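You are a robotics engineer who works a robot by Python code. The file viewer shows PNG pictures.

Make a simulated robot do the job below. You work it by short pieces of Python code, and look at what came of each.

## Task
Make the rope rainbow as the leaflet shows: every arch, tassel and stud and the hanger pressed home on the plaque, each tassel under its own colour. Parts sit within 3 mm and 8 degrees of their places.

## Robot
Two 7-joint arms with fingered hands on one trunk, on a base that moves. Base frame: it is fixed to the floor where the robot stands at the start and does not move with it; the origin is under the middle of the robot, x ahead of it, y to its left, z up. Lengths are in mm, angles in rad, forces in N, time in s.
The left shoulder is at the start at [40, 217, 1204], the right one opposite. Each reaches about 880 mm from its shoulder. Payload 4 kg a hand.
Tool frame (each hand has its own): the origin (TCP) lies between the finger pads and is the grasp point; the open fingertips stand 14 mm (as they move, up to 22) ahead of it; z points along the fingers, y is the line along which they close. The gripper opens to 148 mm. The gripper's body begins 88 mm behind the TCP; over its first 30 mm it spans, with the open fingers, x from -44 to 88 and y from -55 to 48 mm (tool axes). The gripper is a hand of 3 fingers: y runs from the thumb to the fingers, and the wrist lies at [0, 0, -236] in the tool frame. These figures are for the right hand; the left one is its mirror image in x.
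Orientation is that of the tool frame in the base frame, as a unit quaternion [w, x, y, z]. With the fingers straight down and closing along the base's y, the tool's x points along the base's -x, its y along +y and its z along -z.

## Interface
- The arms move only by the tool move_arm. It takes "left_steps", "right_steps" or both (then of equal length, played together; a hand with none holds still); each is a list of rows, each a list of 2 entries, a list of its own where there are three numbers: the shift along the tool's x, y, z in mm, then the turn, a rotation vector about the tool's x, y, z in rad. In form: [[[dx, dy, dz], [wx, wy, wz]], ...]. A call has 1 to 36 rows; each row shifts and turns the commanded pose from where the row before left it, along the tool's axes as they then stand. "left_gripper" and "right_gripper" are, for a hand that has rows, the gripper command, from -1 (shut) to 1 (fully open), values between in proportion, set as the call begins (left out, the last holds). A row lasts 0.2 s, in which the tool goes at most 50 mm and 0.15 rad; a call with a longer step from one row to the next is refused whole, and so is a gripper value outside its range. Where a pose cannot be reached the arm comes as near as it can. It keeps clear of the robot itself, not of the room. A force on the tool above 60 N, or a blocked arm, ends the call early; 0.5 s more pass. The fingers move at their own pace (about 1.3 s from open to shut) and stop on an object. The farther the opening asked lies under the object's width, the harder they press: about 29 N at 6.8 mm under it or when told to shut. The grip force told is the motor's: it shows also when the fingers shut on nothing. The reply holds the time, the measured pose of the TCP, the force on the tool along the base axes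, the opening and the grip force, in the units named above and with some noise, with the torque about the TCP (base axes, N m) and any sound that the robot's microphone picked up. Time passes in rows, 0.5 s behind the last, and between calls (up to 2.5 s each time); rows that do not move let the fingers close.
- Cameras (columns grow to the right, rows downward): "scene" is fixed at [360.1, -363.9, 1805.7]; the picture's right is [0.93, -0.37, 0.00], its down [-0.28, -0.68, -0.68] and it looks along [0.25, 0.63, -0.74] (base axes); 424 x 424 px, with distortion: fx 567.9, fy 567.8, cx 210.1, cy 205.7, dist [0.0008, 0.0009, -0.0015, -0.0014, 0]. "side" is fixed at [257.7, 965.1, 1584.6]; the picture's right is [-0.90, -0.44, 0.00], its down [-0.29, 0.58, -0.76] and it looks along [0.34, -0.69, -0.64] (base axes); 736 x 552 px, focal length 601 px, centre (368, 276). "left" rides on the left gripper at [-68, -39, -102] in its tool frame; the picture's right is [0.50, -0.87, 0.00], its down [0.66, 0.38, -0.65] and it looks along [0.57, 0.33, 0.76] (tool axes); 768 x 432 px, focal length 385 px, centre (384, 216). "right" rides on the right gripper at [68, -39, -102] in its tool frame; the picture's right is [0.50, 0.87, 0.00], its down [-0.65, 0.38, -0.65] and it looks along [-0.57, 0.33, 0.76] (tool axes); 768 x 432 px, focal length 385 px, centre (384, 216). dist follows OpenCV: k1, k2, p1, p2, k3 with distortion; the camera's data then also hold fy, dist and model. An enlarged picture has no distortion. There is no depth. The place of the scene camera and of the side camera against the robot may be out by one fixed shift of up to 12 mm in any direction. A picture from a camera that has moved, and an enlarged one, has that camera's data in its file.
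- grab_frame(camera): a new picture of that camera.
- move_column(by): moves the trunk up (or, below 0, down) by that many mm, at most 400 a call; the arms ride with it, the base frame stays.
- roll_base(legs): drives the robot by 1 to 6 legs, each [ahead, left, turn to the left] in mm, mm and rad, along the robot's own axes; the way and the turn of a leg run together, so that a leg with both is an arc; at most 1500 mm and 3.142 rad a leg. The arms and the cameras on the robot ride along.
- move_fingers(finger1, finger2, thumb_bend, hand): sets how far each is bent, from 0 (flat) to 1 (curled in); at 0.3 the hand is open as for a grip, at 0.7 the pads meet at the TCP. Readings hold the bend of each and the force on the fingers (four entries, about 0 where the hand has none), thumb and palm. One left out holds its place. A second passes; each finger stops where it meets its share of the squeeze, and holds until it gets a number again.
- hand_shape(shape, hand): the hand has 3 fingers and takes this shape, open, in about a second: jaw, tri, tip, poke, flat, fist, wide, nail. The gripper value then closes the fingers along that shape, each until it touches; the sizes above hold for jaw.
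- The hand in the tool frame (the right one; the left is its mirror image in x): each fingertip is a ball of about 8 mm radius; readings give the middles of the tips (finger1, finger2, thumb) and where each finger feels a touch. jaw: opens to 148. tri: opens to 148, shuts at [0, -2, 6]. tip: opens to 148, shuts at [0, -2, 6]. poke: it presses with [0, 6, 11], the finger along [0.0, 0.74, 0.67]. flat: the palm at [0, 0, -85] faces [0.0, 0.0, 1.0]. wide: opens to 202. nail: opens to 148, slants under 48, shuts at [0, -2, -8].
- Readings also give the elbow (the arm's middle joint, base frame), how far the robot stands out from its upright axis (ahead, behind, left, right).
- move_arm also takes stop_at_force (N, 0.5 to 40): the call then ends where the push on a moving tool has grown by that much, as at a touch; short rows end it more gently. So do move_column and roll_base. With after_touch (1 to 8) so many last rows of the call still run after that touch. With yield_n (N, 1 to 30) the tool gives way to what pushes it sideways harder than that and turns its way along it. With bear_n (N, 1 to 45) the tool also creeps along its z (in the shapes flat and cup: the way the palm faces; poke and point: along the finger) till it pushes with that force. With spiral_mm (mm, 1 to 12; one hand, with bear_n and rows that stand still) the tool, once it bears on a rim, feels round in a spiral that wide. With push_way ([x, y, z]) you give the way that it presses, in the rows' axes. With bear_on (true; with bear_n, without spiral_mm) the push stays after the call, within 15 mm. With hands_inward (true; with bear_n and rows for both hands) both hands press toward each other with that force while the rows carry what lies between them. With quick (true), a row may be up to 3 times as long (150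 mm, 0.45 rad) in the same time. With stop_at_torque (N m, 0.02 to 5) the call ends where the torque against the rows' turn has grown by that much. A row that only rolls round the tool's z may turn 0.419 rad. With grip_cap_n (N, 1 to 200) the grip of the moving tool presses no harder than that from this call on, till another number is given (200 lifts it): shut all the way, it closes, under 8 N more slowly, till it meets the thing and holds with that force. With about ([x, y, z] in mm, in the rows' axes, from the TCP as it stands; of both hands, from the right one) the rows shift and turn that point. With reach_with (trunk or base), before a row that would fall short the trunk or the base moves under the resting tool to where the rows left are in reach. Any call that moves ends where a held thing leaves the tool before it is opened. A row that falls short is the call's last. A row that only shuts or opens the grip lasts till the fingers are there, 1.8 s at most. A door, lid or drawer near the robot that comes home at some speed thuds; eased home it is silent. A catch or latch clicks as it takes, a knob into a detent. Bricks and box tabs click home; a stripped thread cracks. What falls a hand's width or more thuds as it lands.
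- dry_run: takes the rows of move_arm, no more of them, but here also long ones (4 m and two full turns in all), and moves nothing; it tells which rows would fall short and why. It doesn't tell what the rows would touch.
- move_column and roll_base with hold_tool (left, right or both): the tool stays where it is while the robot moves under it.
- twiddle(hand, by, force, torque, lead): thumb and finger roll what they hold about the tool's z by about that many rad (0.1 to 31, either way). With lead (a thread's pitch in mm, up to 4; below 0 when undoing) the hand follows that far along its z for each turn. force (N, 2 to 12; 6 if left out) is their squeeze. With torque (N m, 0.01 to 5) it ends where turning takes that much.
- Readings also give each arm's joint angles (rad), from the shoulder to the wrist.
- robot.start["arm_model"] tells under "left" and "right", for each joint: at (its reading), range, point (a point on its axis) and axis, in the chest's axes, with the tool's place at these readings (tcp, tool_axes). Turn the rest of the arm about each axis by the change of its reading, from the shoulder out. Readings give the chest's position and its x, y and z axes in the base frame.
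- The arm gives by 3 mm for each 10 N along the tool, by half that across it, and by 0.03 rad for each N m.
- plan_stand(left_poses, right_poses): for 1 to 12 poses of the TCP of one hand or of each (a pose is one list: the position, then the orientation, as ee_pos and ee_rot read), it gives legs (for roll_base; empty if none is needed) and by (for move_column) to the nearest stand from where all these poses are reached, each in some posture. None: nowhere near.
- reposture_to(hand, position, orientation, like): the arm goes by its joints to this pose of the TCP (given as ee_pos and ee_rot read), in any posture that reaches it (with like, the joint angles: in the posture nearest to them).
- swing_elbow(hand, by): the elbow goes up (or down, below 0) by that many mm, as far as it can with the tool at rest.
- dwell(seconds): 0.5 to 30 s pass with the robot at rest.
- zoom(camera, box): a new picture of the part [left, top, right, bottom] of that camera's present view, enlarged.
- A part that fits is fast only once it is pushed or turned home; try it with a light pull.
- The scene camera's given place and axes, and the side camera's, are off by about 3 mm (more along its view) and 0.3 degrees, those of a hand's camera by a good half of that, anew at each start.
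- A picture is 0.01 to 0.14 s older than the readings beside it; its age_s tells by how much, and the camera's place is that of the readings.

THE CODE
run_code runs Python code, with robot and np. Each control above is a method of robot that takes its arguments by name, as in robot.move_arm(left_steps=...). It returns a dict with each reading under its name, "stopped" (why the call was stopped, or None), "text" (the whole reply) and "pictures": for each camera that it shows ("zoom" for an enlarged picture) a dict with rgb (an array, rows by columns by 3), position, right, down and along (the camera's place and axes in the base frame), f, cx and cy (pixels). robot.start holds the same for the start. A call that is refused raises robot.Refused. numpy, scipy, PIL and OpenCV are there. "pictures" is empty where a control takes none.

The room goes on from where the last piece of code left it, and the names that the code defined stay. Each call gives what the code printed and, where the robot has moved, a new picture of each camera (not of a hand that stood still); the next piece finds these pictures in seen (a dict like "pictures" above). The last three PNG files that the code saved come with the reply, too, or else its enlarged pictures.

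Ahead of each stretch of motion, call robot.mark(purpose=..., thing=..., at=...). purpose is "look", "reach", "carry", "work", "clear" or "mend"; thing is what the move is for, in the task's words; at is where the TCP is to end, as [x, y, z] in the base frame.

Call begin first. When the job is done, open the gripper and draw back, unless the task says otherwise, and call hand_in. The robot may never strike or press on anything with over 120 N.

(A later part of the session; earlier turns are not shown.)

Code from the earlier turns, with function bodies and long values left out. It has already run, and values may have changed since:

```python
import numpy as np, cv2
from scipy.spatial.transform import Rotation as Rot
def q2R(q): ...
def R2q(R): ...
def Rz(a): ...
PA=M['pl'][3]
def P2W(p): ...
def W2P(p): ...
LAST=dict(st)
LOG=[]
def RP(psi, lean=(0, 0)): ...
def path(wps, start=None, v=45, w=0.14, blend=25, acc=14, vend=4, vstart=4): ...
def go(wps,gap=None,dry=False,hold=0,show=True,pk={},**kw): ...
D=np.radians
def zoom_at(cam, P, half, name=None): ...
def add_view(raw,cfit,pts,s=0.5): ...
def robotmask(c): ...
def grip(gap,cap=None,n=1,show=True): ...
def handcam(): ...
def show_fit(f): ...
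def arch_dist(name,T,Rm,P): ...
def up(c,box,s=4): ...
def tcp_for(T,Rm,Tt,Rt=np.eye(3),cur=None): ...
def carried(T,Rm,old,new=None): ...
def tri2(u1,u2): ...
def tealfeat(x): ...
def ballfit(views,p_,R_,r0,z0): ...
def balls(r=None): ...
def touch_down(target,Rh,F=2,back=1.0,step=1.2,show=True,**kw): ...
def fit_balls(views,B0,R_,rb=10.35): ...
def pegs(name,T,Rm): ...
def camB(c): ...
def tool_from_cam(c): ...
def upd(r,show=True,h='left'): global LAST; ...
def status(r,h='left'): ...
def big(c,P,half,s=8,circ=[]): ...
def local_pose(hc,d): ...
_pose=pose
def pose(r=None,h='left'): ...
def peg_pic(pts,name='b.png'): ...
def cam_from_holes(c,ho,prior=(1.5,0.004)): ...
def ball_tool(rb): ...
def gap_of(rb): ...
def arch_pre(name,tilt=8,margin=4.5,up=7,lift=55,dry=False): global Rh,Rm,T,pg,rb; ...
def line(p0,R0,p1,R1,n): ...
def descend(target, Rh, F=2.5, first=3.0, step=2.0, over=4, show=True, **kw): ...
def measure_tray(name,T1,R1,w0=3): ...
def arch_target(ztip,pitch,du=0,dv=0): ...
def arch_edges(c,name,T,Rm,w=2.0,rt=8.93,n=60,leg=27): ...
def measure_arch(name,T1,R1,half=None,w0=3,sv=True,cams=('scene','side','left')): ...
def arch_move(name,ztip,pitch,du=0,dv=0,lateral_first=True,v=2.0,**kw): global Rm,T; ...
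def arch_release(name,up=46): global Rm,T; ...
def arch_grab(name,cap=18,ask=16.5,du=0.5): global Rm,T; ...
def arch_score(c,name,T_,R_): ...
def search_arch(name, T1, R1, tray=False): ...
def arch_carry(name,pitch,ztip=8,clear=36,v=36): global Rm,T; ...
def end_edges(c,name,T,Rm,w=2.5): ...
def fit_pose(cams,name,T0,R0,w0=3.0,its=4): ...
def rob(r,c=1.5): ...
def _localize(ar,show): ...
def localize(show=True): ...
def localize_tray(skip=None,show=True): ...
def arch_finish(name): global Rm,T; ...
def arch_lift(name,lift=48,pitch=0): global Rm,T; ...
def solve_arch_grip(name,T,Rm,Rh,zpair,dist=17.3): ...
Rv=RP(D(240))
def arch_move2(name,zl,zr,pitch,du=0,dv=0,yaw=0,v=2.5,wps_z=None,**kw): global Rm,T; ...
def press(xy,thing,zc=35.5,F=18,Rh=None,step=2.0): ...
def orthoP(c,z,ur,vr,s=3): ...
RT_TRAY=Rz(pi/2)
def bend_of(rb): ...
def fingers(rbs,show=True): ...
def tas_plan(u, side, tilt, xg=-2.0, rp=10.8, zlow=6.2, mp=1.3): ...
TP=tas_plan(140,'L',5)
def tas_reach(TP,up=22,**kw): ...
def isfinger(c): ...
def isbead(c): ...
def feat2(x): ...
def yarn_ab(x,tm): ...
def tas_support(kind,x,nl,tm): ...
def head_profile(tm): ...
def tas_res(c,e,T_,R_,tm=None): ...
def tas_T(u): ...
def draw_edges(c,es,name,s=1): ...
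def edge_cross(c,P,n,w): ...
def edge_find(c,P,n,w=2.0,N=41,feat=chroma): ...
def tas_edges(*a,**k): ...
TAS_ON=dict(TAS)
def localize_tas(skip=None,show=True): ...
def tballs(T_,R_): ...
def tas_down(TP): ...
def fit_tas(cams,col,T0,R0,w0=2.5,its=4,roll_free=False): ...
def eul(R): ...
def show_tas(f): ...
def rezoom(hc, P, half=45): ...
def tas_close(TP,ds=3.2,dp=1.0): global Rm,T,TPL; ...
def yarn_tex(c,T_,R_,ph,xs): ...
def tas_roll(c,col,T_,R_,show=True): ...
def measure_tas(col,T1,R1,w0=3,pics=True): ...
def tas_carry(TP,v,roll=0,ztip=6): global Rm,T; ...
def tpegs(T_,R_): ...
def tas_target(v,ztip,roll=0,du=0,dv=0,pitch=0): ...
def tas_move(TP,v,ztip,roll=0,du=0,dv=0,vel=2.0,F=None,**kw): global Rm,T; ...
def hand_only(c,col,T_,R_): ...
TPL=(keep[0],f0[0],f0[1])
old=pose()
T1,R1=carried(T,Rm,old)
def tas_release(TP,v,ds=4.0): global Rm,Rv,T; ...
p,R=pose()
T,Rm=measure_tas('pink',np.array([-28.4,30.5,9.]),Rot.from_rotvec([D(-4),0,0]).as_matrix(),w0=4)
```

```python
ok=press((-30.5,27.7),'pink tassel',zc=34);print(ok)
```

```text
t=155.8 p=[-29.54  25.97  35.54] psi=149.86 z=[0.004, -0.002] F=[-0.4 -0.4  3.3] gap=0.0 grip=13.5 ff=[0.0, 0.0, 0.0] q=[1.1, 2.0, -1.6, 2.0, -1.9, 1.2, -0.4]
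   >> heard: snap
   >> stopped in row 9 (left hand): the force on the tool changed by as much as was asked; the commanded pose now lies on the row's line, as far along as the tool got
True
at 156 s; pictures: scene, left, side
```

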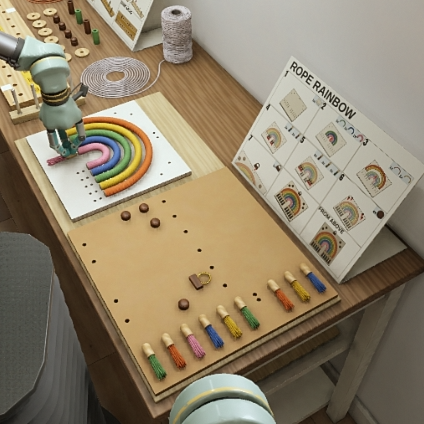

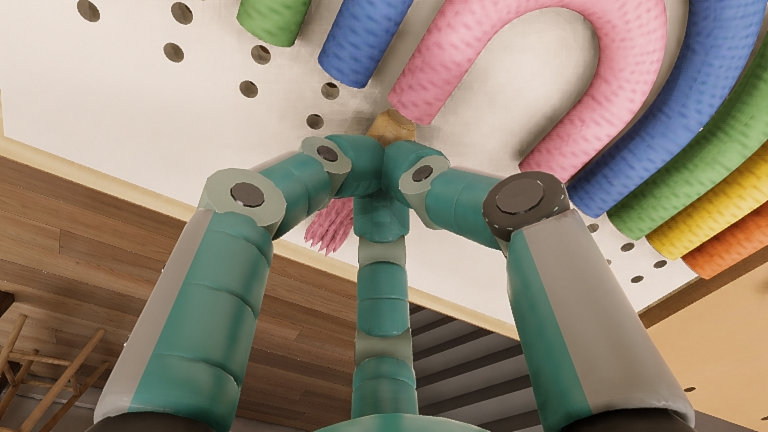

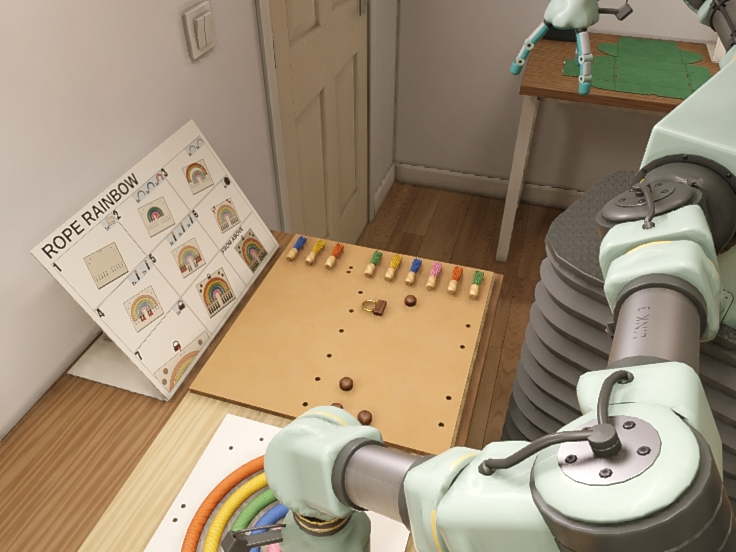

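```python
def eepose(r): return W2P(r['left_ee_pos']),Rz(PA).T@q2R(r['left_ee_rot'])
for r_ in LOG:
    if 'cam' in r_ and r_['clock'] in (45.0,52.5,67.1,76.5,87.8,97.6,109.8,119.7,134.5,139.5,145.2,153.5,155.8):
        pe,Re=eepose(r_);pc,Rc_=_pose(r_)
        print(r_['clock'],'cam-ee',(pc-pe).round(1),(Rot.from_matrix(Rc_@Re.T).as_rotvec()*1000).round(1),'ee z axis',Re[:2,2].round(3).tolist())
```

```text
45.0 cam-ee [-0.1  0.7 -0.2] [ 2.8 -1.4 -1.6] ee z axis [-0.142, -0.0]
52.5 cam-ee [-0.3 -1.3 -0.4] [-0.9  0.2 -2.8] ee z axis [-0.047, 0.001]
67.1 cam-ee [-2.3 -0.3  0.1] [ 1.6 -0.  -0.8] ee z axis [-0.135, 0.003]
76.5 cam-ee [-2.1  0.1  1. ] [ 1.2 -0.1  0.4] ee z axis [-0.216, -0.003]
87.8 cam-ee [ 0.7 -0.3  1.9] [ 0.1 -0.3 -0.3] ee z axis [-0.061, -0.001]
97.6 cam-ee [ 0.5  0.9 -0.4] [-0.3  1.3  2.4] ee z axis [-0.117, 0.031]
109.8 cam-ee [-0.2 -0.5  0.5] [-1.4  1.  -1.8] ee z axis [-0.05, 0.003]
119.7 cam-ee [ 0.5 -0.5 -1.3] [-1.7  1.2 -0.2] ee z axis [-0.207, 0.005]
134.5 cam-ee [-0.5 -0.8 -0.2] [ 1.3  0.4 -2.6] ee z axis [-0.085, 0.006]
139.5 cam-ee [-0.4  0.1  0.2] [-1.4  2.5  1. ] ee z axis [-0.09, 0.002]
145.2 cam-ee [ 0.5  0.5 -0.4] [-0.7 -1.  -0.1] ee z axis [-0.026, 0.054]
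153.5 cam-ee [-0.4  0.3  0.8] [-0.6 -0.5 -1.3] ee z axis [0.003, -0.001]
155.8 cam-ee [ 0.7 -2.1  1.8] [-0.9 -1.1 -1.1] ee z axis [0.003, -0.001]
at 156 s; pictures: none, as the robot has not moved
```

```python
import re,ast
def dry_tips(row):
    t=robot.dry_run(left_steps=[[row,[0,0,0]]])['text'];m=re.search(r'base frame\): (\[\[.*\]\])',t)
    return np.array(ast.literal_eval(m.group(1))).mean(0),t
for row in([0,0,0],[1500,0,0],[0,0,-300]): print(dry_tips(row))
print(LAST['left_ee_pos'],q2R(LAST['left_ee_rot']).round(4).tolist())
```

```text
(array([435.  , 712.33, 871.  ]), 'every row is in reach\nleft fingertips at the last pose, as now bent (base frame): [[435.0, 719.0, 871.0], [430.0, 709.0, 871.0], [440.0, 709.0, 871.0]]')
(array([-114.67, -683.67,  873.  ]), 'left hand would fall short: row 1 (row 1: joint 4 at its end (1 is at the shoulder); short by 1353.0 mm and 0.0 rad; no clear posture reaches the last pose from here; with reach_with the robot looks for a place from which the rows are in reach)\nleft fingertips at the last pose, as now bent (base frame): [[-115.0, -677.0, 873.0], [-120.0, -687.0, 873.0], [-109.0, -687.0, 873.0]]')
(array([ 434.33,  712.33, 1171.  ]), 'every row is in reach\nleft fingertips at the last pose, as now bent (base frame): [[434.0, 719.0, 1171.0], [429.0, 709.0, 1171.0], [440.0, 709.0, 1171.0]]')
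[435.5, 711.7, 876.0] [[-0.3682, -0.9298, 0.0028], [-0.9298, 0.3682, -0.0005], [-0.0005, -0.0028, -1.0]]
at 156 s; pictures: scene, side
```

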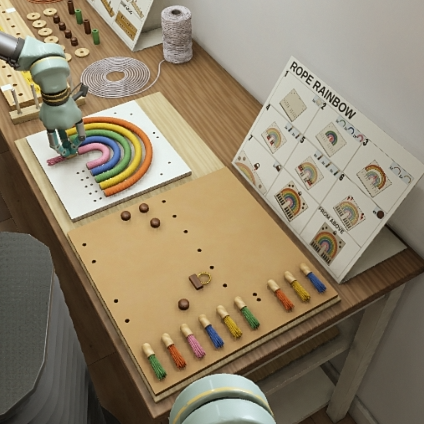

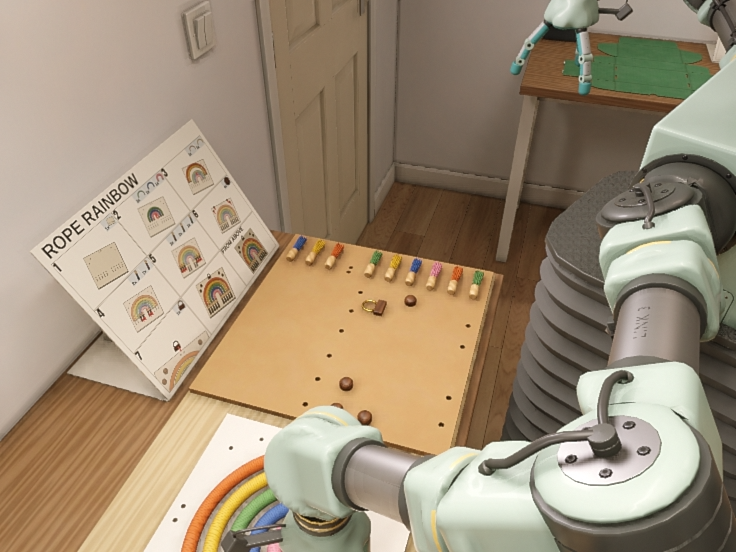

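```python
def cmd_pose():
    o=dry_tips([0,0,0])[0];x=dry_tips([3000,0,0])[0]-o;y=dry_tips([0,3000,0])[0]-o
    x/=np.linalg.norm(x);y/=np.linalg.norm(y);U,_,Vt=np.linalg.svd(np.stack([x,y,np.cross(x,y)],1));R=U@Vt
    return W2P(o-R@np.mean(LAST['left_fingertips'],0)),Rz(PA).T@R
def quiet_dry(wps,pk):
    rows=path(wps,**pk);t=robot.dry_run(left_steps=rows)['text'];ok='every row is in reach' in t
    if not ok: print(len(rows),t)
    return ok
def tas_reach(TP,up=20,force=False,**kw):
    global TPL
    p,R=cmd_pose();pg,Rh=TP['pg'],TP['Rh']
    dirv=pg-p;dirv[2]=0;dirv/=np.linalg.norm(dirv)
    wps=[(np.r_[p[:2]+dirv[:2]*8,max(p[2]+18,60)],R),(pg+[0,0,52]-dirv*8,Rh),(pg+[0,0,up],Rh,16)]
    pk=dict(v=46,acc=11,vend=3,blend=18,start=(p,R))
    if not quiet_dry(wps,pk) and not force: return False
    robot.mark(purpose='reach',thing=TP['col']+' tassel',at=P2W(pg).tolist())
    go(wps,pk=pk,gap=3.0,grip_cap_n=9,**kw)
    rbs=[TP['rp']]*3;rbs[TP['si']]=TP['rs']+TP['mp']+2.4
    r=fingers(rbs,show=False)
    hc=localize_tas();print('  err',pose()[0]-pg-[0,0,up],tballs(tas_T(TP['u']),RT_TRAY))
    hz=rezoom(hc,tas_T(TP['u'])+[0,-15,0]);cs_=zoom_at('scene',tas_T(TP['u'])+[0,-15,0],40)
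    f=fit_tas([hz,cs_],TP['col'],tas_T(TP['u']),RT_TRAY,w0=1.5,its=2);show_tas(f);TPL=(hz,f[0],f[1])
    draw_edges(hz,[e for c,e in f[2] if c is hz],'a.png')
    return True
TP=tas_plan(-20,'R',5);print(TP['pg'],TP['B'])
tas_reach(TP)
```

```text
[ -33.02 -538.5    16.43] [[ -36.24 -529.15    6.2 ]
 [ -36.24 -547.85    6.2 ]
 [  -4.24 -538.5     9.  ]]
Traceback (most recent call last):
  File "code97", line 27, in <module>
    tas_reach(TP)
    ~~~~~~~~~^^^^
  File "code97", line 12, in tas_reach
    p,R=cmd_pose();pg,Rh=TP['pg'],TP['Rh']
        ~~~~~~~~^^
  File "code97", line 3, in cmd_pose
    o=dry_tips([0,0,0])[0];x=dry_tips([3000,0,0])[0]-o;y=dry_tips([0,3000,0])[0]-o
                             ~~~~~~~~^^^^^^^^^^^^
  File "code96", line 4, in dry_tips
    t=robot.dry_run(left_steps=[[row,[0,0,0]]])['text'];m=re.search(r'base frame\): (\[\[.*\]\])',t)
      ~~~~~~~~~~~~~^^^^^^^^^^^^^^^^^^^^^^^^^^^^
Refused: 3000 is not a number from -1500 to 1500
at 156 s; pictures: scene, side
```

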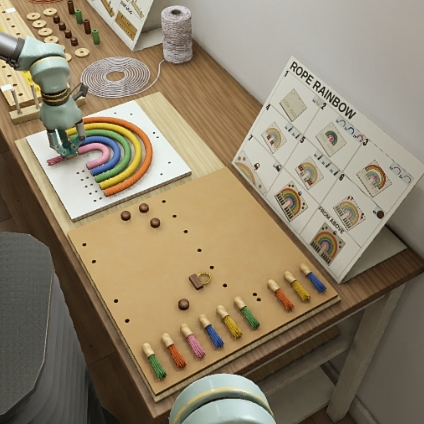

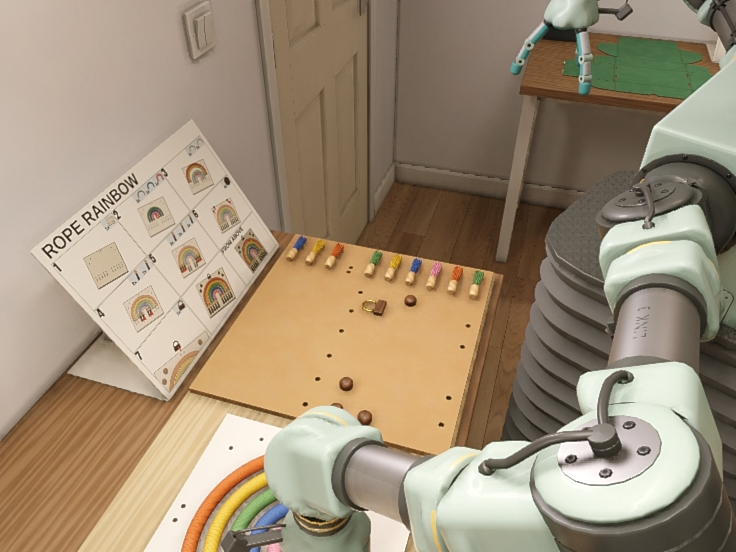

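```python
def cmd_pose():
    o=dry_tips([0,0,0])[0];x=dry_tips([1500,0,0])[0]-o;y=dry_tips([0,1500,0])[0]-o
    x/=np.linalg.norm(x);y/=np.linalg.norm(y);U,_,Vt=np.linalg.svd(np.stack([x,y,np.cross(x,y)],1));R=U@Vt
    return W2P(o-R@np.mean(LAST['left_fingertips'],0)),Rz(PA).T@R
tas_reach(TP)
```

```text
18 left hand would fall short: row 9, 10 (row 9: joint 4 at its end (1 is at the shoulder); short by 45.0 mm and 0.052 rad; another posture of the arm reaches the last pose; with reach_with the robot looks for a place from which the rows are in reach)
left fingertips at the last pose, as now bent (base frame): [[511.0, 158.0, 872.0], [512.0, 146.0, 872.0], [521.0, 152.0, 873.0]]
at 156 s; pictures: scene, side
```

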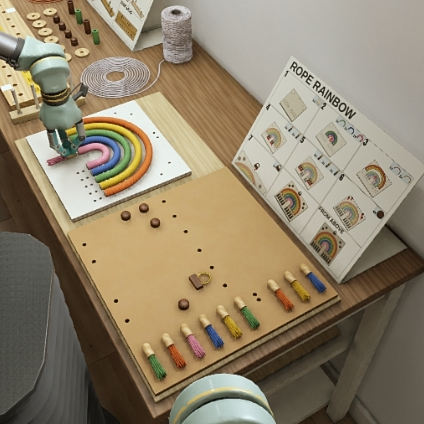

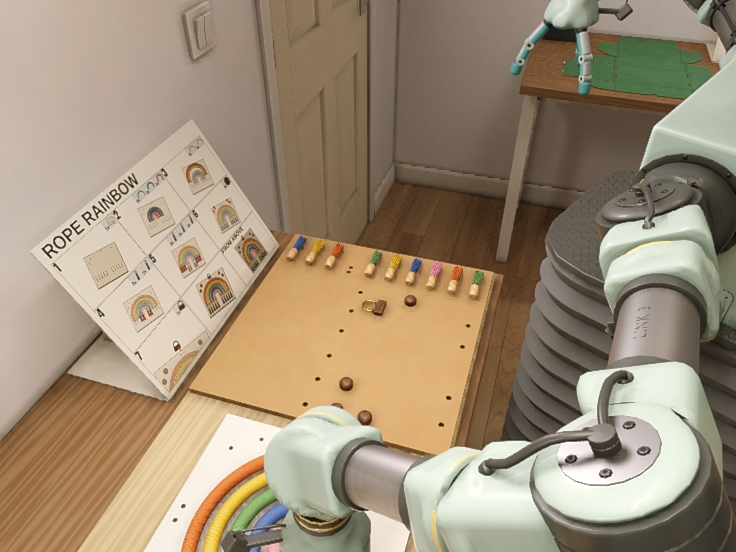

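```python
def bow(w0,w1,umin=35):
    (p0,R0),(p1,R1)=w0[:2],w1[:2];out=[]
    vs=(-190,-340) if p0[1]>p1[1] else (-340,-190)
    for v_ in vs:
        f=(v_-p0[1])/(p1[1]-p0[1])
        if not 0.08<f<0.92: continue
        q=p0+f*(p1-p0)
        if q[0]<umin: q[0]=umin;out.append((q,Rot.from_rotvec(Rot.from_matrix(R1@R0.T).as_rotvec()*f).as_matrix()@R0))
    return [w0]+out+[w1]
def tas_reach(TP,up=20,force=False,**kw):
    global TPL
    p,R=cmd_pose();pg,Rh=TP['pg'],TP['Rh']
    dirv=pg-p;dirv[2]=0;dirv/=np.linalg.norm(dirv)
    wps=bow((np.r_[p[:2]+dirv[:2]*8,max(p[2]+20,60)],R),(pg+[0,0,50]-dirv*8,Rh))+[(pg+[0,0,up],Rh,16)]
    pk=dict(v=46,acc=11,vend=3,blend=18,start=(p,R))
    if not quiet_dry(wps,pk) and not force: return False
    robot.mark(purpose='reach',thing=TP['col']+' tassel',at=P2W(pg).tolist())
    go(wps,pk=pk,gap=3.0,grip_cap_n=9,**kw)
    rbs=[TP['rp']]*3;rbs[TP['si']]=TP['rs']+TP['mp']+2.4
    r=fingers(rbs,show=False)
    hc=localize_tas();print('  err',pose()[0]-pg-[0,0,up],tballs(tas_T(TP['u']),RT_TRAY))
    hz=rezoom(hc,tas_T(TP['u'])+[0,-15,0]);cs_=zoom_at('scene',tas_T(TP['u'])+[0,-15,0],40)
    f=fit_tas([hz,cs_],TP['col'],tas_T(TP['u']),RT_TRAY,w0=1.5,its=2);show_tas(f);TPL=(hz,f[0],f[1])
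    draw_edges(hz,[e for c,e in f[2] if c is hz],'a.png')
    return True
tas_reach(TP)
```

```text
t=160.7 p=[ -33.93 -538.19   36.37] psi=179.79 z=[0.085, 0.002] F=[-0.2 -0.3  0.8] gap=2.2 grip=0.0 ff=[0.0, 0.1, 0.0] q=[1.3, 0.4, -1.6, 2.1, -2.6, 2.0, 1.4]
  loc 270 [-1.2  0.4  0.7] [ 0.2 -0.3  0.7] p [ -35.48 -538.22   35.96]
  err [-2.46  0.28 -0.47] [[7.5, 20.3, 21.2, 29.3, 46.3], [-12.3, 20.5, 21.2, 29.5, 46.1], [-1.9, -14.4, 24.8, 28.7, 60.0]]
T [ -19.97 -536.56    4.79] rpy [-0.   -1.06 90.39] [[32, 18, 7, 15], [42, 10, 8, 14]] sd [0.1 0.1 0.2] [0.8 0.2] 0.52
at 162 s; pictures: scene, left, side, a.png
```

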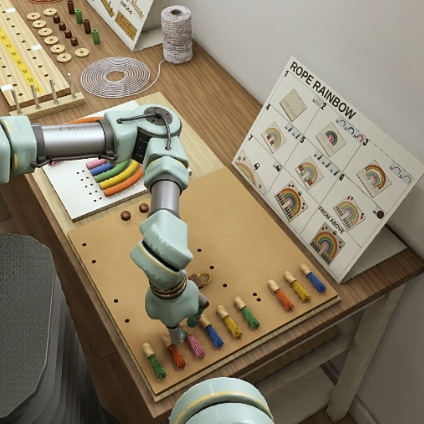

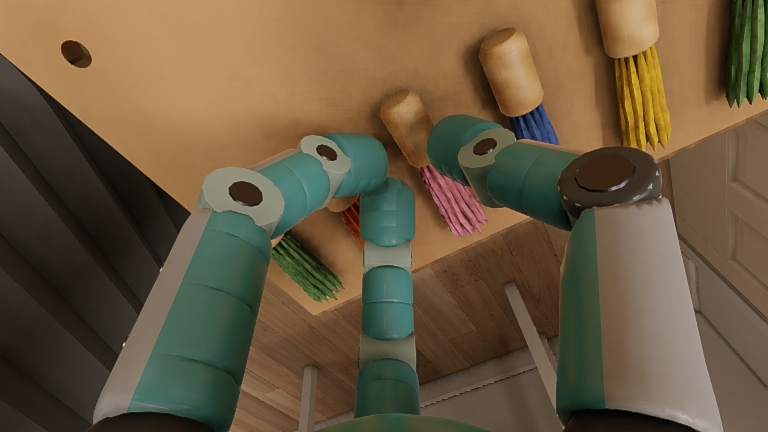

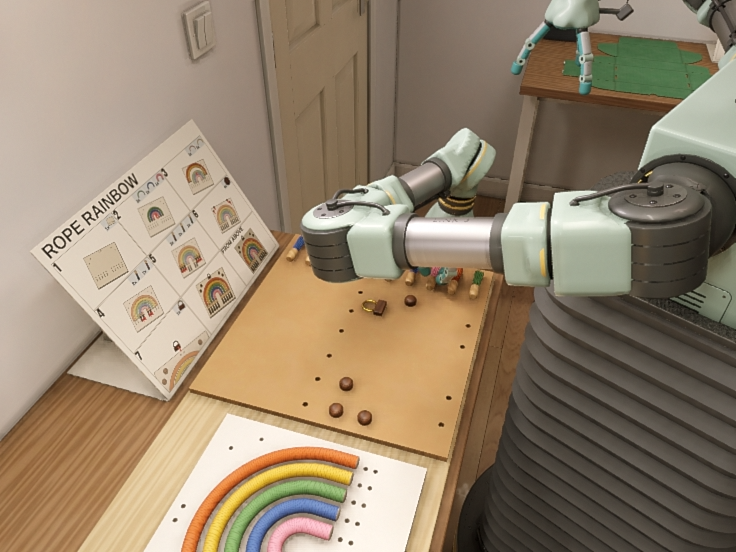

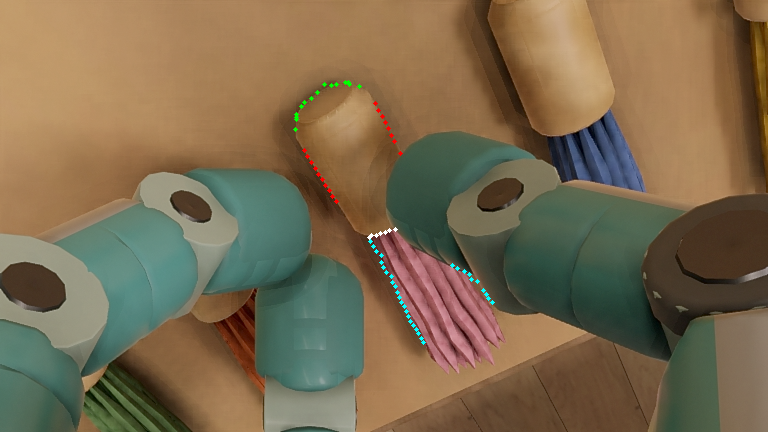

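```python
import inspect
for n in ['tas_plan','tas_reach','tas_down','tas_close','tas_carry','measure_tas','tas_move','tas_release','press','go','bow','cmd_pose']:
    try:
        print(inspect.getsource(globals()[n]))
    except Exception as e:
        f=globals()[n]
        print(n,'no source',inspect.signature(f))
print(TP.keys())
status()
```

```text
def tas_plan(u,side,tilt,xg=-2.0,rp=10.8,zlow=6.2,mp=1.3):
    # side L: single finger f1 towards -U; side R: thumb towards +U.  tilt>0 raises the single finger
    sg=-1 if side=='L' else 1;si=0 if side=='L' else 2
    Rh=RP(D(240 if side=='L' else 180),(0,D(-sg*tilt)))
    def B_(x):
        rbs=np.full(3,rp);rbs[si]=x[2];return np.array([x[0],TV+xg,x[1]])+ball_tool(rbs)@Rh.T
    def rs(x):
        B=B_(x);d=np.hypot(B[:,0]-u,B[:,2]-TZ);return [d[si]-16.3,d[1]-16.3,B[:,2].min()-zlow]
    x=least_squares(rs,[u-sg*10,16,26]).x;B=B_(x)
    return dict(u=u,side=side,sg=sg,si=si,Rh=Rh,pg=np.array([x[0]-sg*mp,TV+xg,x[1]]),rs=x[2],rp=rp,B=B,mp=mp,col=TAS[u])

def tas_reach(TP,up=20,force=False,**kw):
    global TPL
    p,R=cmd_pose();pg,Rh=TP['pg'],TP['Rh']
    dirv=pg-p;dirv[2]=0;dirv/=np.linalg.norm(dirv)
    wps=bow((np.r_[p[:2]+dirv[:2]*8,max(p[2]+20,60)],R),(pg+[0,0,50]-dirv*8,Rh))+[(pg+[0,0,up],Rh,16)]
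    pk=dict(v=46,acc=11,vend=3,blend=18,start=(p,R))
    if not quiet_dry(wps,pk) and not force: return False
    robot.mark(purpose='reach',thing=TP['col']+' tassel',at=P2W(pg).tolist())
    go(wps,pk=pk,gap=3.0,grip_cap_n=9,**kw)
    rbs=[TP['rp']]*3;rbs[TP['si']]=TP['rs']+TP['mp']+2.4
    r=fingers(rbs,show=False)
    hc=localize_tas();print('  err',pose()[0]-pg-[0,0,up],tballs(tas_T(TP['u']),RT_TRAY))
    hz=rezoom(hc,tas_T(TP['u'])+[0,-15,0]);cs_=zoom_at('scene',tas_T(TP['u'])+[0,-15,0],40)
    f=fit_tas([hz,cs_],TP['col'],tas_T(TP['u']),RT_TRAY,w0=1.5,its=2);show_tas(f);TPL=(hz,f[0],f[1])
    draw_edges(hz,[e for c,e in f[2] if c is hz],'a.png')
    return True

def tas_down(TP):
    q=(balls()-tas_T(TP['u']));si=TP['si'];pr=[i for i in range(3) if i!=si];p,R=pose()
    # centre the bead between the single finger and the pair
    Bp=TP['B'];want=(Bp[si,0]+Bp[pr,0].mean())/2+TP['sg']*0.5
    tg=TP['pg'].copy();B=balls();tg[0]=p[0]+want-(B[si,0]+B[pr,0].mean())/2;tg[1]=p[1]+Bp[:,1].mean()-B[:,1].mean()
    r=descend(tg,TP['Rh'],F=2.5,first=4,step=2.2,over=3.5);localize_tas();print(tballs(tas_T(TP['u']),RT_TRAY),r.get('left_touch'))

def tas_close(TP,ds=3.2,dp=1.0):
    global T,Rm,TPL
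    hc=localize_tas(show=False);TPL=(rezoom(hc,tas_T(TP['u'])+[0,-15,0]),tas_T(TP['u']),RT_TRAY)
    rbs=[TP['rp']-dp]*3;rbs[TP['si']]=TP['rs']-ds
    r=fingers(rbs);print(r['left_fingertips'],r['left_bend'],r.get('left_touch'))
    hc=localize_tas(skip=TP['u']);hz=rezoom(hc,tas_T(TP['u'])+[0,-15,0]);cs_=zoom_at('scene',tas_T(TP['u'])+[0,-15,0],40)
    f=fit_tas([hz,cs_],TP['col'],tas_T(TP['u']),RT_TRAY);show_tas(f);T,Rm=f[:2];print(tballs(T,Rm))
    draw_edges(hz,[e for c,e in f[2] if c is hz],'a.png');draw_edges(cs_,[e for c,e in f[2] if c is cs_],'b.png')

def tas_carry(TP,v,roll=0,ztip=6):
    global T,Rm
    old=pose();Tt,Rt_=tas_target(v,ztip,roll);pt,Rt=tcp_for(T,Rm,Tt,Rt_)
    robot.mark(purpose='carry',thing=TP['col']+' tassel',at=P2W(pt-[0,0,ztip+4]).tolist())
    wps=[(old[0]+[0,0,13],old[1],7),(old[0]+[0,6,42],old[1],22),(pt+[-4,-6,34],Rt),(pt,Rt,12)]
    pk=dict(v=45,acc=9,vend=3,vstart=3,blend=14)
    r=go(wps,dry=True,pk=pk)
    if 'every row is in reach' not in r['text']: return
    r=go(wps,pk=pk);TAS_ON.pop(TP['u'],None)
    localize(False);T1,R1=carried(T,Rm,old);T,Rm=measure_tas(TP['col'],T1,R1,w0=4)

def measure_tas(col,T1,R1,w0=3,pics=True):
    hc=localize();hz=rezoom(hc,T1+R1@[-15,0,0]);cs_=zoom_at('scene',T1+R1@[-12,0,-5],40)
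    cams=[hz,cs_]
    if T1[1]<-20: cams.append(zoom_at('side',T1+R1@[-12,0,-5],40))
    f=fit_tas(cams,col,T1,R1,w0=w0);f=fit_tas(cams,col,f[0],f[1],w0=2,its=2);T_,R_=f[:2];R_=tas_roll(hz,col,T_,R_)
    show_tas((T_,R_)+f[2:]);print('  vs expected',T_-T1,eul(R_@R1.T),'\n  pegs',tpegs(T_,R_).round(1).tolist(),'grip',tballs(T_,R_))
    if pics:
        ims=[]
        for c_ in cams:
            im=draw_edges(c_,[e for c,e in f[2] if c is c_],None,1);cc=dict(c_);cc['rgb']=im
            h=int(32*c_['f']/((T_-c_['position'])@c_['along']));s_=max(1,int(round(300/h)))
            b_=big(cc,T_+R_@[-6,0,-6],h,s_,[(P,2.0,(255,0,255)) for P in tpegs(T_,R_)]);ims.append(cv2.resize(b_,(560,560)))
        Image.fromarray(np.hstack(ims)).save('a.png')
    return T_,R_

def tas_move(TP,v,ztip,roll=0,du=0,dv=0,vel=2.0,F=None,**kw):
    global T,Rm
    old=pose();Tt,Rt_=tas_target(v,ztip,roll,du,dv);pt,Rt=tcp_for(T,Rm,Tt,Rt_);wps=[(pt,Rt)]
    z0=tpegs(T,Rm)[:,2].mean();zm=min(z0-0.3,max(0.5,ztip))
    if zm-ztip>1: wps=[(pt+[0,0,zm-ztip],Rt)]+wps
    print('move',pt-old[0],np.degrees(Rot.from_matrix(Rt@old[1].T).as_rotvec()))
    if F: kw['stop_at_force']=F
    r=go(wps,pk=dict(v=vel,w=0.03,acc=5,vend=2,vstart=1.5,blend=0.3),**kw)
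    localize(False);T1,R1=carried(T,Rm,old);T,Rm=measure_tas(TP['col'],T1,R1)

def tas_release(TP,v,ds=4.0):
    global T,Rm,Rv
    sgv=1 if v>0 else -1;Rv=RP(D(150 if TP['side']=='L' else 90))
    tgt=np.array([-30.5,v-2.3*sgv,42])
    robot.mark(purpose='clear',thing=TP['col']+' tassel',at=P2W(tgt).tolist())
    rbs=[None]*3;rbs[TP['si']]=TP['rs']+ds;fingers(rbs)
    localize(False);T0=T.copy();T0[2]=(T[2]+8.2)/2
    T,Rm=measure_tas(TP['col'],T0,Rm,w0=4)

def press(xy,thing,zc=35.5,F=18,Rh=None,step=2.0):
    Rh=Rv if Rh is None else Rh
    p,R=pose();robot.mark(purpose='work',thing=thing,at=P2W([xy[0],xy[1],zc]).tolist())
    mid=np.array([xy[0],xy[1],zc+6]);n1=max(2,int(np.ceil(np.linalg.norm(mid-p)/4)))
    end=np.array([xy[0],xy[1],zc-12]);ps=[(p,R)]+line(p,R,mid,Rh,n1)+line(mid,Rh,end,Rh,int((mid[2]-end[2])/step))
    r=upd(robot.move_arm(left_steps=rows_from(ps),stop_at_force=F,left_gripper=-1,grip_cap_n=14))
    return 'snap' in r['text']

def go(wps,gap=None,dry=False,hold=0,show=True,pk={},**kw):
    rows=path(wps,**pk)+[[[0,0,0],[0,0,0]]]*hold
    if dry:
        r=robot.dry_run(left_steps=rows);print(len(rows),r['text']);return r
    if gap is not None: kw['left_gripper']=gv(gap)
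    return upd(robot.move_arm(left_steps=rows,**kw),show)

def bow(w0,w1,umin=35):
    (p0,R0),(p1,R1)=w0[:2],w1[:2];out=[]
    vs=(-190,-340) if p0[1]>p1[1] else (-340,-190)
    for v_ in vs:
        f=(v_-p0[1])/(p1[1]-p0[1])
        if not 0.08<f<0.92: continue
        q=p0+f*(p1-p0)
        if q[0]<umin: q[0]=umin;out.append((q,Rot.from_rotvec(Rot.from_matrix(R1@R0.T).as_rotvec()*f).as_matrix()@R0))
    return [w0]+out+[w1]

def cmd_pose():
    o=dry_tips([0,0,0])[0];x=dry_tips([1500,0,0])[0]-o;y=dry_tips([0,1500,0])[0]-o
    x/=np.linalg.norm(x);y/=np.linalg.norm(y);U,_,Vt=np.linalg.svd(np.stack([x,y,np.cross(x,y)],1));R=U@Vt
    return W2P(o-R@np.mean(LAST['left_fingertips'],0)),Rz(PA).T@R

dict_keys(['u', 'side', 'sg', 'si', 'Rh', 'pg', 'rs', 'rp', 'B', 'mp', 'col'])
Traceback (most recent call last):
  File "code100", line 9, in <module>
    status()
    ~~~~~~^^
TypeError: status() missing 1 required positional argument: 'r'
at 162 s; pictures: none, as the robot has not moved
```

```python
def tas_close(TP,ds=3.2,dp=1.0):
    global T,Rm
    rbs=[TP['rp']-dp]*3;rbs[TP['si']]=TP['rs']-ds
    r=fingers(rbs);print(r['left_fingertips'],r['left_bend'],r.get('left_touch'))
    hc=localize_tas(skip=TP['u']);hz=rezoom(hc,tas_T(TP['u'])+[0,-15,0]);cs_=zoom_at('scene',tas_T(TP['u'])+[0,-15,0],40)
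    f=fit_tas([hz,cs_],TP['col'],tas_T(TP['u']),RT_TRAY);T,Rm=f[:2];Rm=tas_roll(hz,TP['col'],T,Rm);show_tas((T,Rm)+f[2:]);print(tballs(T,Rm))
    draw_edges(hz,[e for c,e in f[2] if c is hz],'a.png');draw_edges(cs_,[e for c,e in f[2] if c is cs_],'b.png')
tas_down(TP)
hz=zoom_at('left',tas_T(-20)+[0,-15,0],45,'a.png')
```

```text
t=164.9 p=[ -31.27 -538.22   15.76] psi=-179.70 z=[0.085, 0.007] F=[0.5 0.  1.5] gap=18.5 grip=0.1 ff=[0.0, 0.1, 0.1] q=[1.3, 0.4, -1.6, 2.1, -2.6, 2.0, 1.4]
   >> stopped in row 11 (left hand): the force on the tool changed by as much as was asked; the commanded pose now lies on the row's line, as far along as the tool got
  loc 254 [-1.8  0.1 -0.6] [0.6 0.  0.5] p [ -32.71 -536.98   16.1 ]
[[8.7, 17.6, 1.4, 17.6, 4.4], [-10.7, 18.8, 1.4, 18.8, 4.3], [-0.1, -20.9, 5.5, 21.6, 14.7]] None
at 165 s; pictures: scene, left, side, a.png
```

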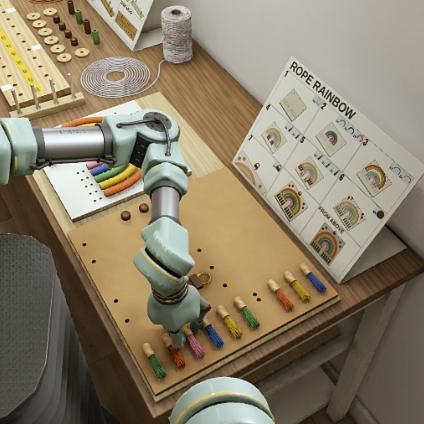

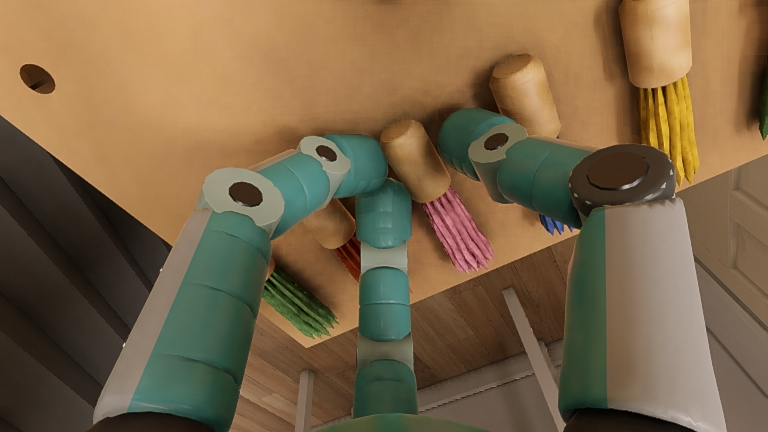

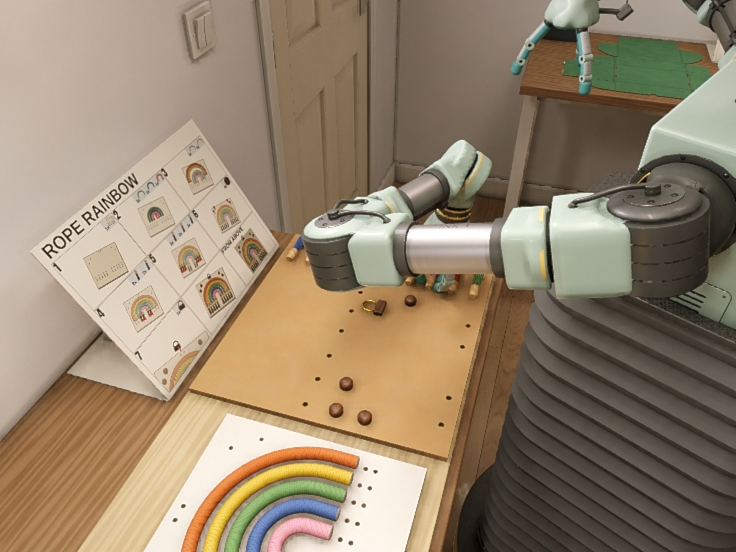

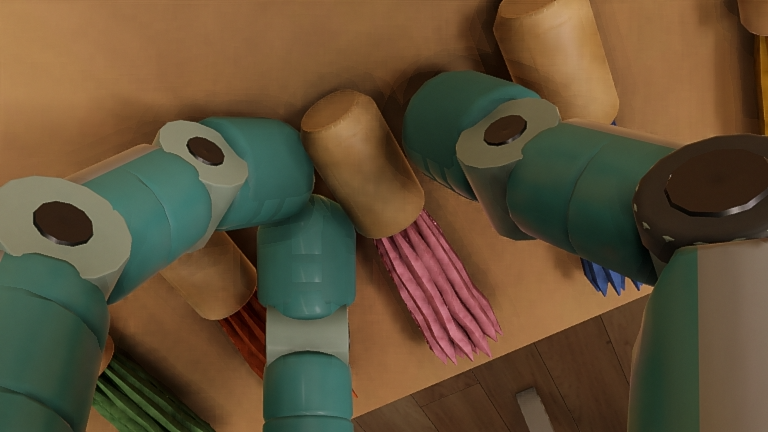

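```python
tas_close(TP)
```

```text
t=166.2 p=[ -30.12 -536.55   17.41] psi=-179.65 z=[0.086, 0.004] F=[ 1.3 -0.1  1.3] gap=13.7 grip=7.5 ff=[3.4, 4.1, 8.5] q=[1.3, 0.4, -1.6, 2.1, -2.6, 2.0, 1.4]
[[-6.9, 5.2, 5.7], [7.4, 5.3, 5.7], [0.2, -23.1, 6.2]] [0.7, 0.7, 0.63] [[-5.5, 0.7, 5.5], [6.1, -1.4, 7.2], [-0.6, -17.3, 6.5]]
  loc 172 [-1.7  1.   1.7] [ 0.1 -0.6  1.2] p [ -32.54 -537.32   16.55]
  roll change -0.5 ncc 0.86
T [ -21.94 -537.05    4.33] rpy [-0.5   0.66 90.02] [[41, 5, 14, 13], [44, 7, 8, 5]] sd [0.1 0.2 0.3] [1.  0.3] 0.46
[[9.5, 16.7, 2.8, 16.9, 9.4], [-10.6, 16.7, 2.4, 16.8, 8.3], [-0.4, -16.6, 4.7, 17.2, 15.7]]
at 166 s; pictures: scene, left, side, a.png, b.png
```

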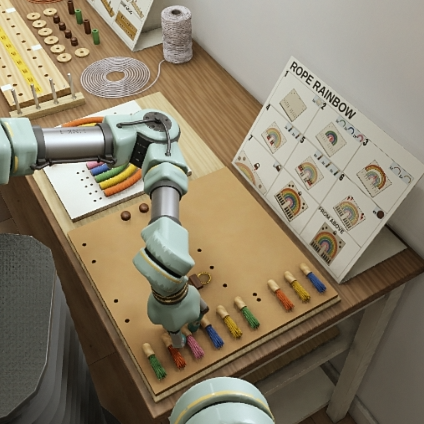

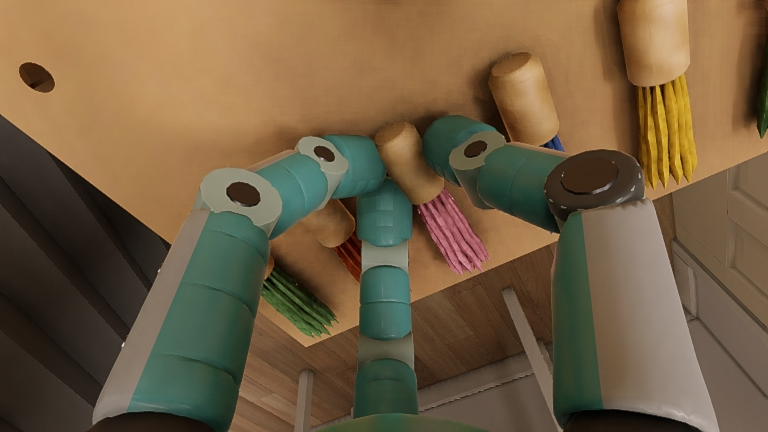

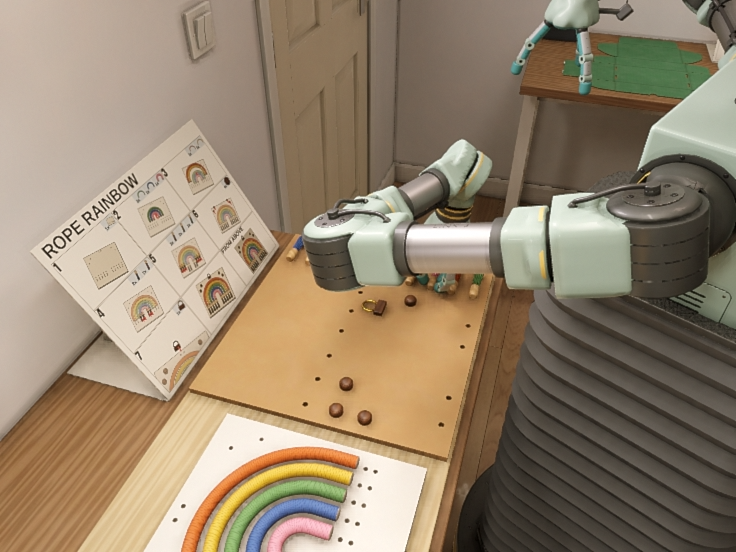

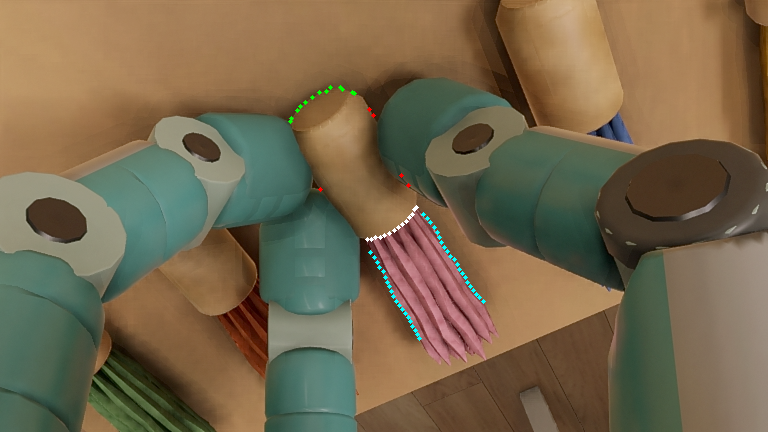

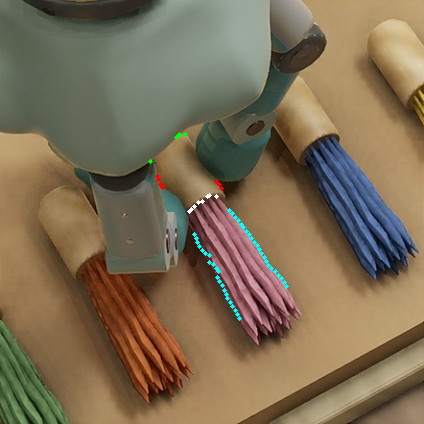

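```python
def tas_carry(TP,v,roll=0,ztip=6,umin=35,force=False):
    global T,Rm
    old=pose();c0=cmd_pose();Tt,Rt_=tas_target(v,ztip,roll);pt,Rt=tcp_for(T,Rm,Tt,Rt_)
    print('cmd-loc',c0[0]-old[0],'target',pt)
    wps=[(c0[0]+[0,0,14],c0[1],7)]+bow((c0[0]+[0,6,44],c0[1],22),(pt+[-3,-6,36],Rt),umin)+[(pt,Rt,12)]
    pk=dict(v=45,acc=9,vend=3,vstart=3,blend=14,start=c0)
    if not quiet_dry(wps,pk) and not force: return
    robot.mark(purpose='carry',thing=TP['col']+' tassel',at=P2W(pt-[0,0,ztip+4]).tolist())
    r=go(wps,pk=pk);TAS_ON.pop(TP['u'],None)
    localize(False);T1,R1=carried(T,Rm,old);T,Rm=measure_tas(TP['col'],T1,R1,w0=4)
tas_carry(TP,-30,ztip=5)
```

```text
cmd-loc [ 1.99 -0.56 -0.64] target [-28.81 -19.51  34.61]
t=171.1 p=[-28.15 -17.24  34.64] psi=90.31 z=[0.013, -0.078] F=[ 0.3 -0.5  0.1] gap=13.6 grip=7.7 ff=[3.8, 4.3, 6.9] q=[1.3, 2.0, -1.7, 2.1, -2.0, 1.3, -1.4]
  loc 7 121 [0.4 0.4 0.7] [-1.9 -0.4 -0.8] p [-29.12 -17.08  34.47]
  roll change 0.0 ncc 0.79
T [-28.86 -26.91  22.21] rpy [0.06 1.31 0.51] [[42, 3, 15, 12], [40, 4, 14, 0], [12, 0, 0, 0]] sd [0.2 0.2 0.3] [0.7 0.3] 0.45
  vs expected [-0.13  0.65  0.05] [0.   1.09 0.4 ] 
  pegs [[-22.9, -26.8, 4.8], [-36.9, -27.0, 5.1]] grip [[9.6, 15.9, 2.9, 16.2, 10.2], [-10.4, 16.1, 2.2, 16.2, 7.8], [-0.1, -15.7, 4.4, 16.3, 15.6]]
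at 171 s; pictures: scene, left, side, a.png
```

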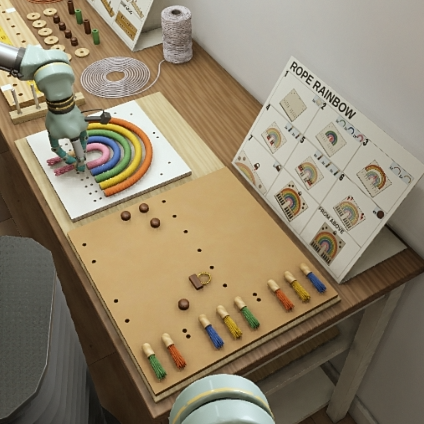

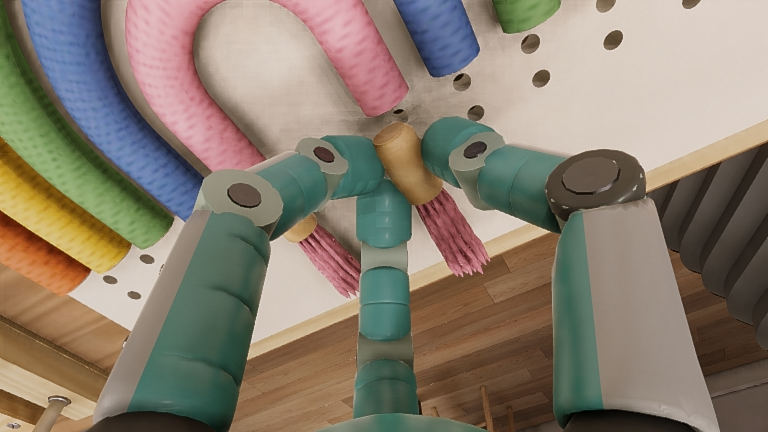

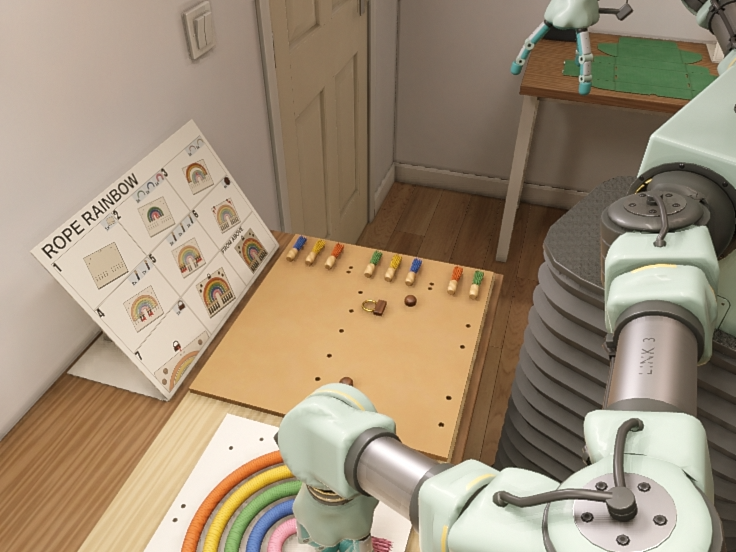

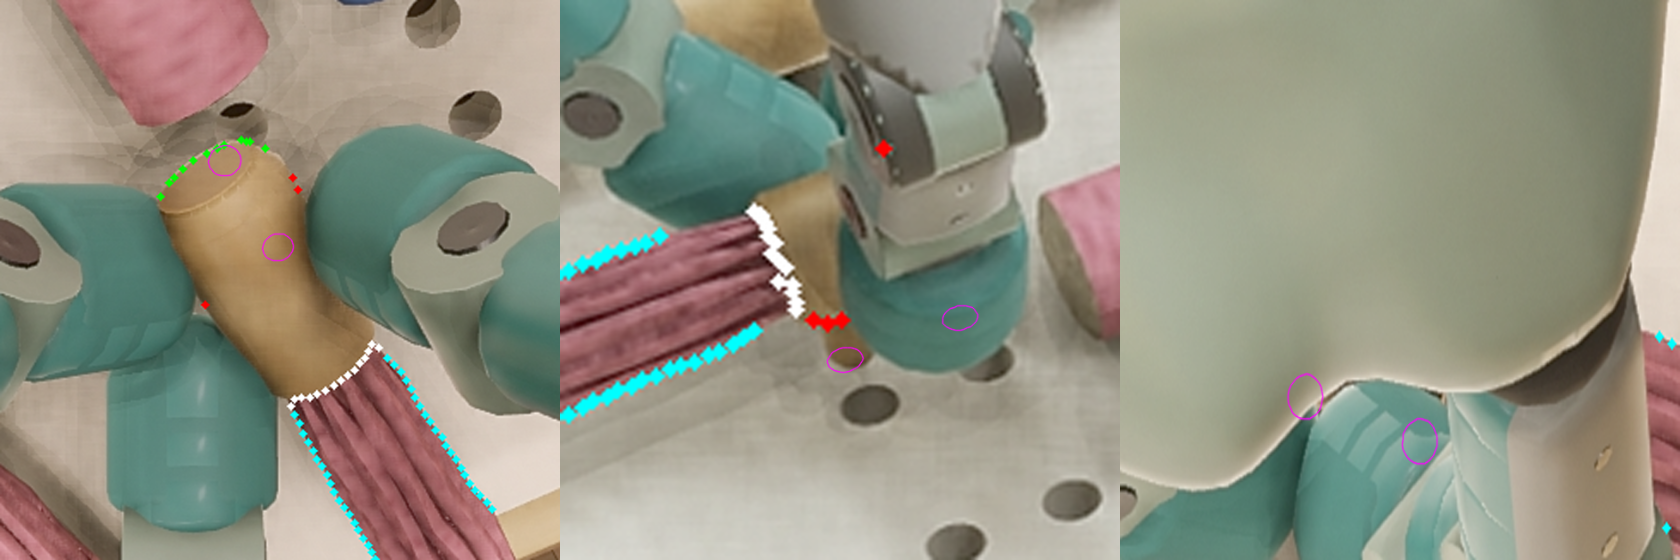

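```python
tas_move(TP,-30,-8,F=3,vel=2.2)
```

```text
move [  0.27  -3.08 -12.92] [-0.05 -1.31 -0.51]
t=173.6 p=[-27.84 -20.45  23.77] psi=89.71 z=[0.035, -0.071] F=[-1.6  2.3  1.6] gap=13.2 grip=8.3 ff=[4.5, 4.8, 6.4] q=[1.3, 2.0, -1.8, 2.1, -2.0, 1.2, -1.4]
  loc 6 119 [ 0.3 -0.2  1.1] [-0.6 -0.1 -0.2] p [-28.49 -20.44  22.8 ]
  roll change 1.5 ncc 0.78
T [-28.48 -29.8   10.4 ] rpy [1.87 2.42 0.25] [[43, 2, 15, 12], [40, 4, 14, 0], [10, 0, 0, 0]] sd [0.2 0.2 0.4] [0.7 0.3] 0.42
  vs expected [-0.45  0.4  -0.08] [1.51 2.46 0.26] 
  pegs [[-22.8, -29.2, -7.1], [-36.8, -29.3, -6.6]] grip [[10.0, 15.6, 3.0, 15.9, 10.9], [-9.9, 15.8, 1.4, 15.8, 5.2], [0.0, -16.0, 4.9, 16.8, 17.1]]
at 174 s; pictures: scene, left, side, a.png
```

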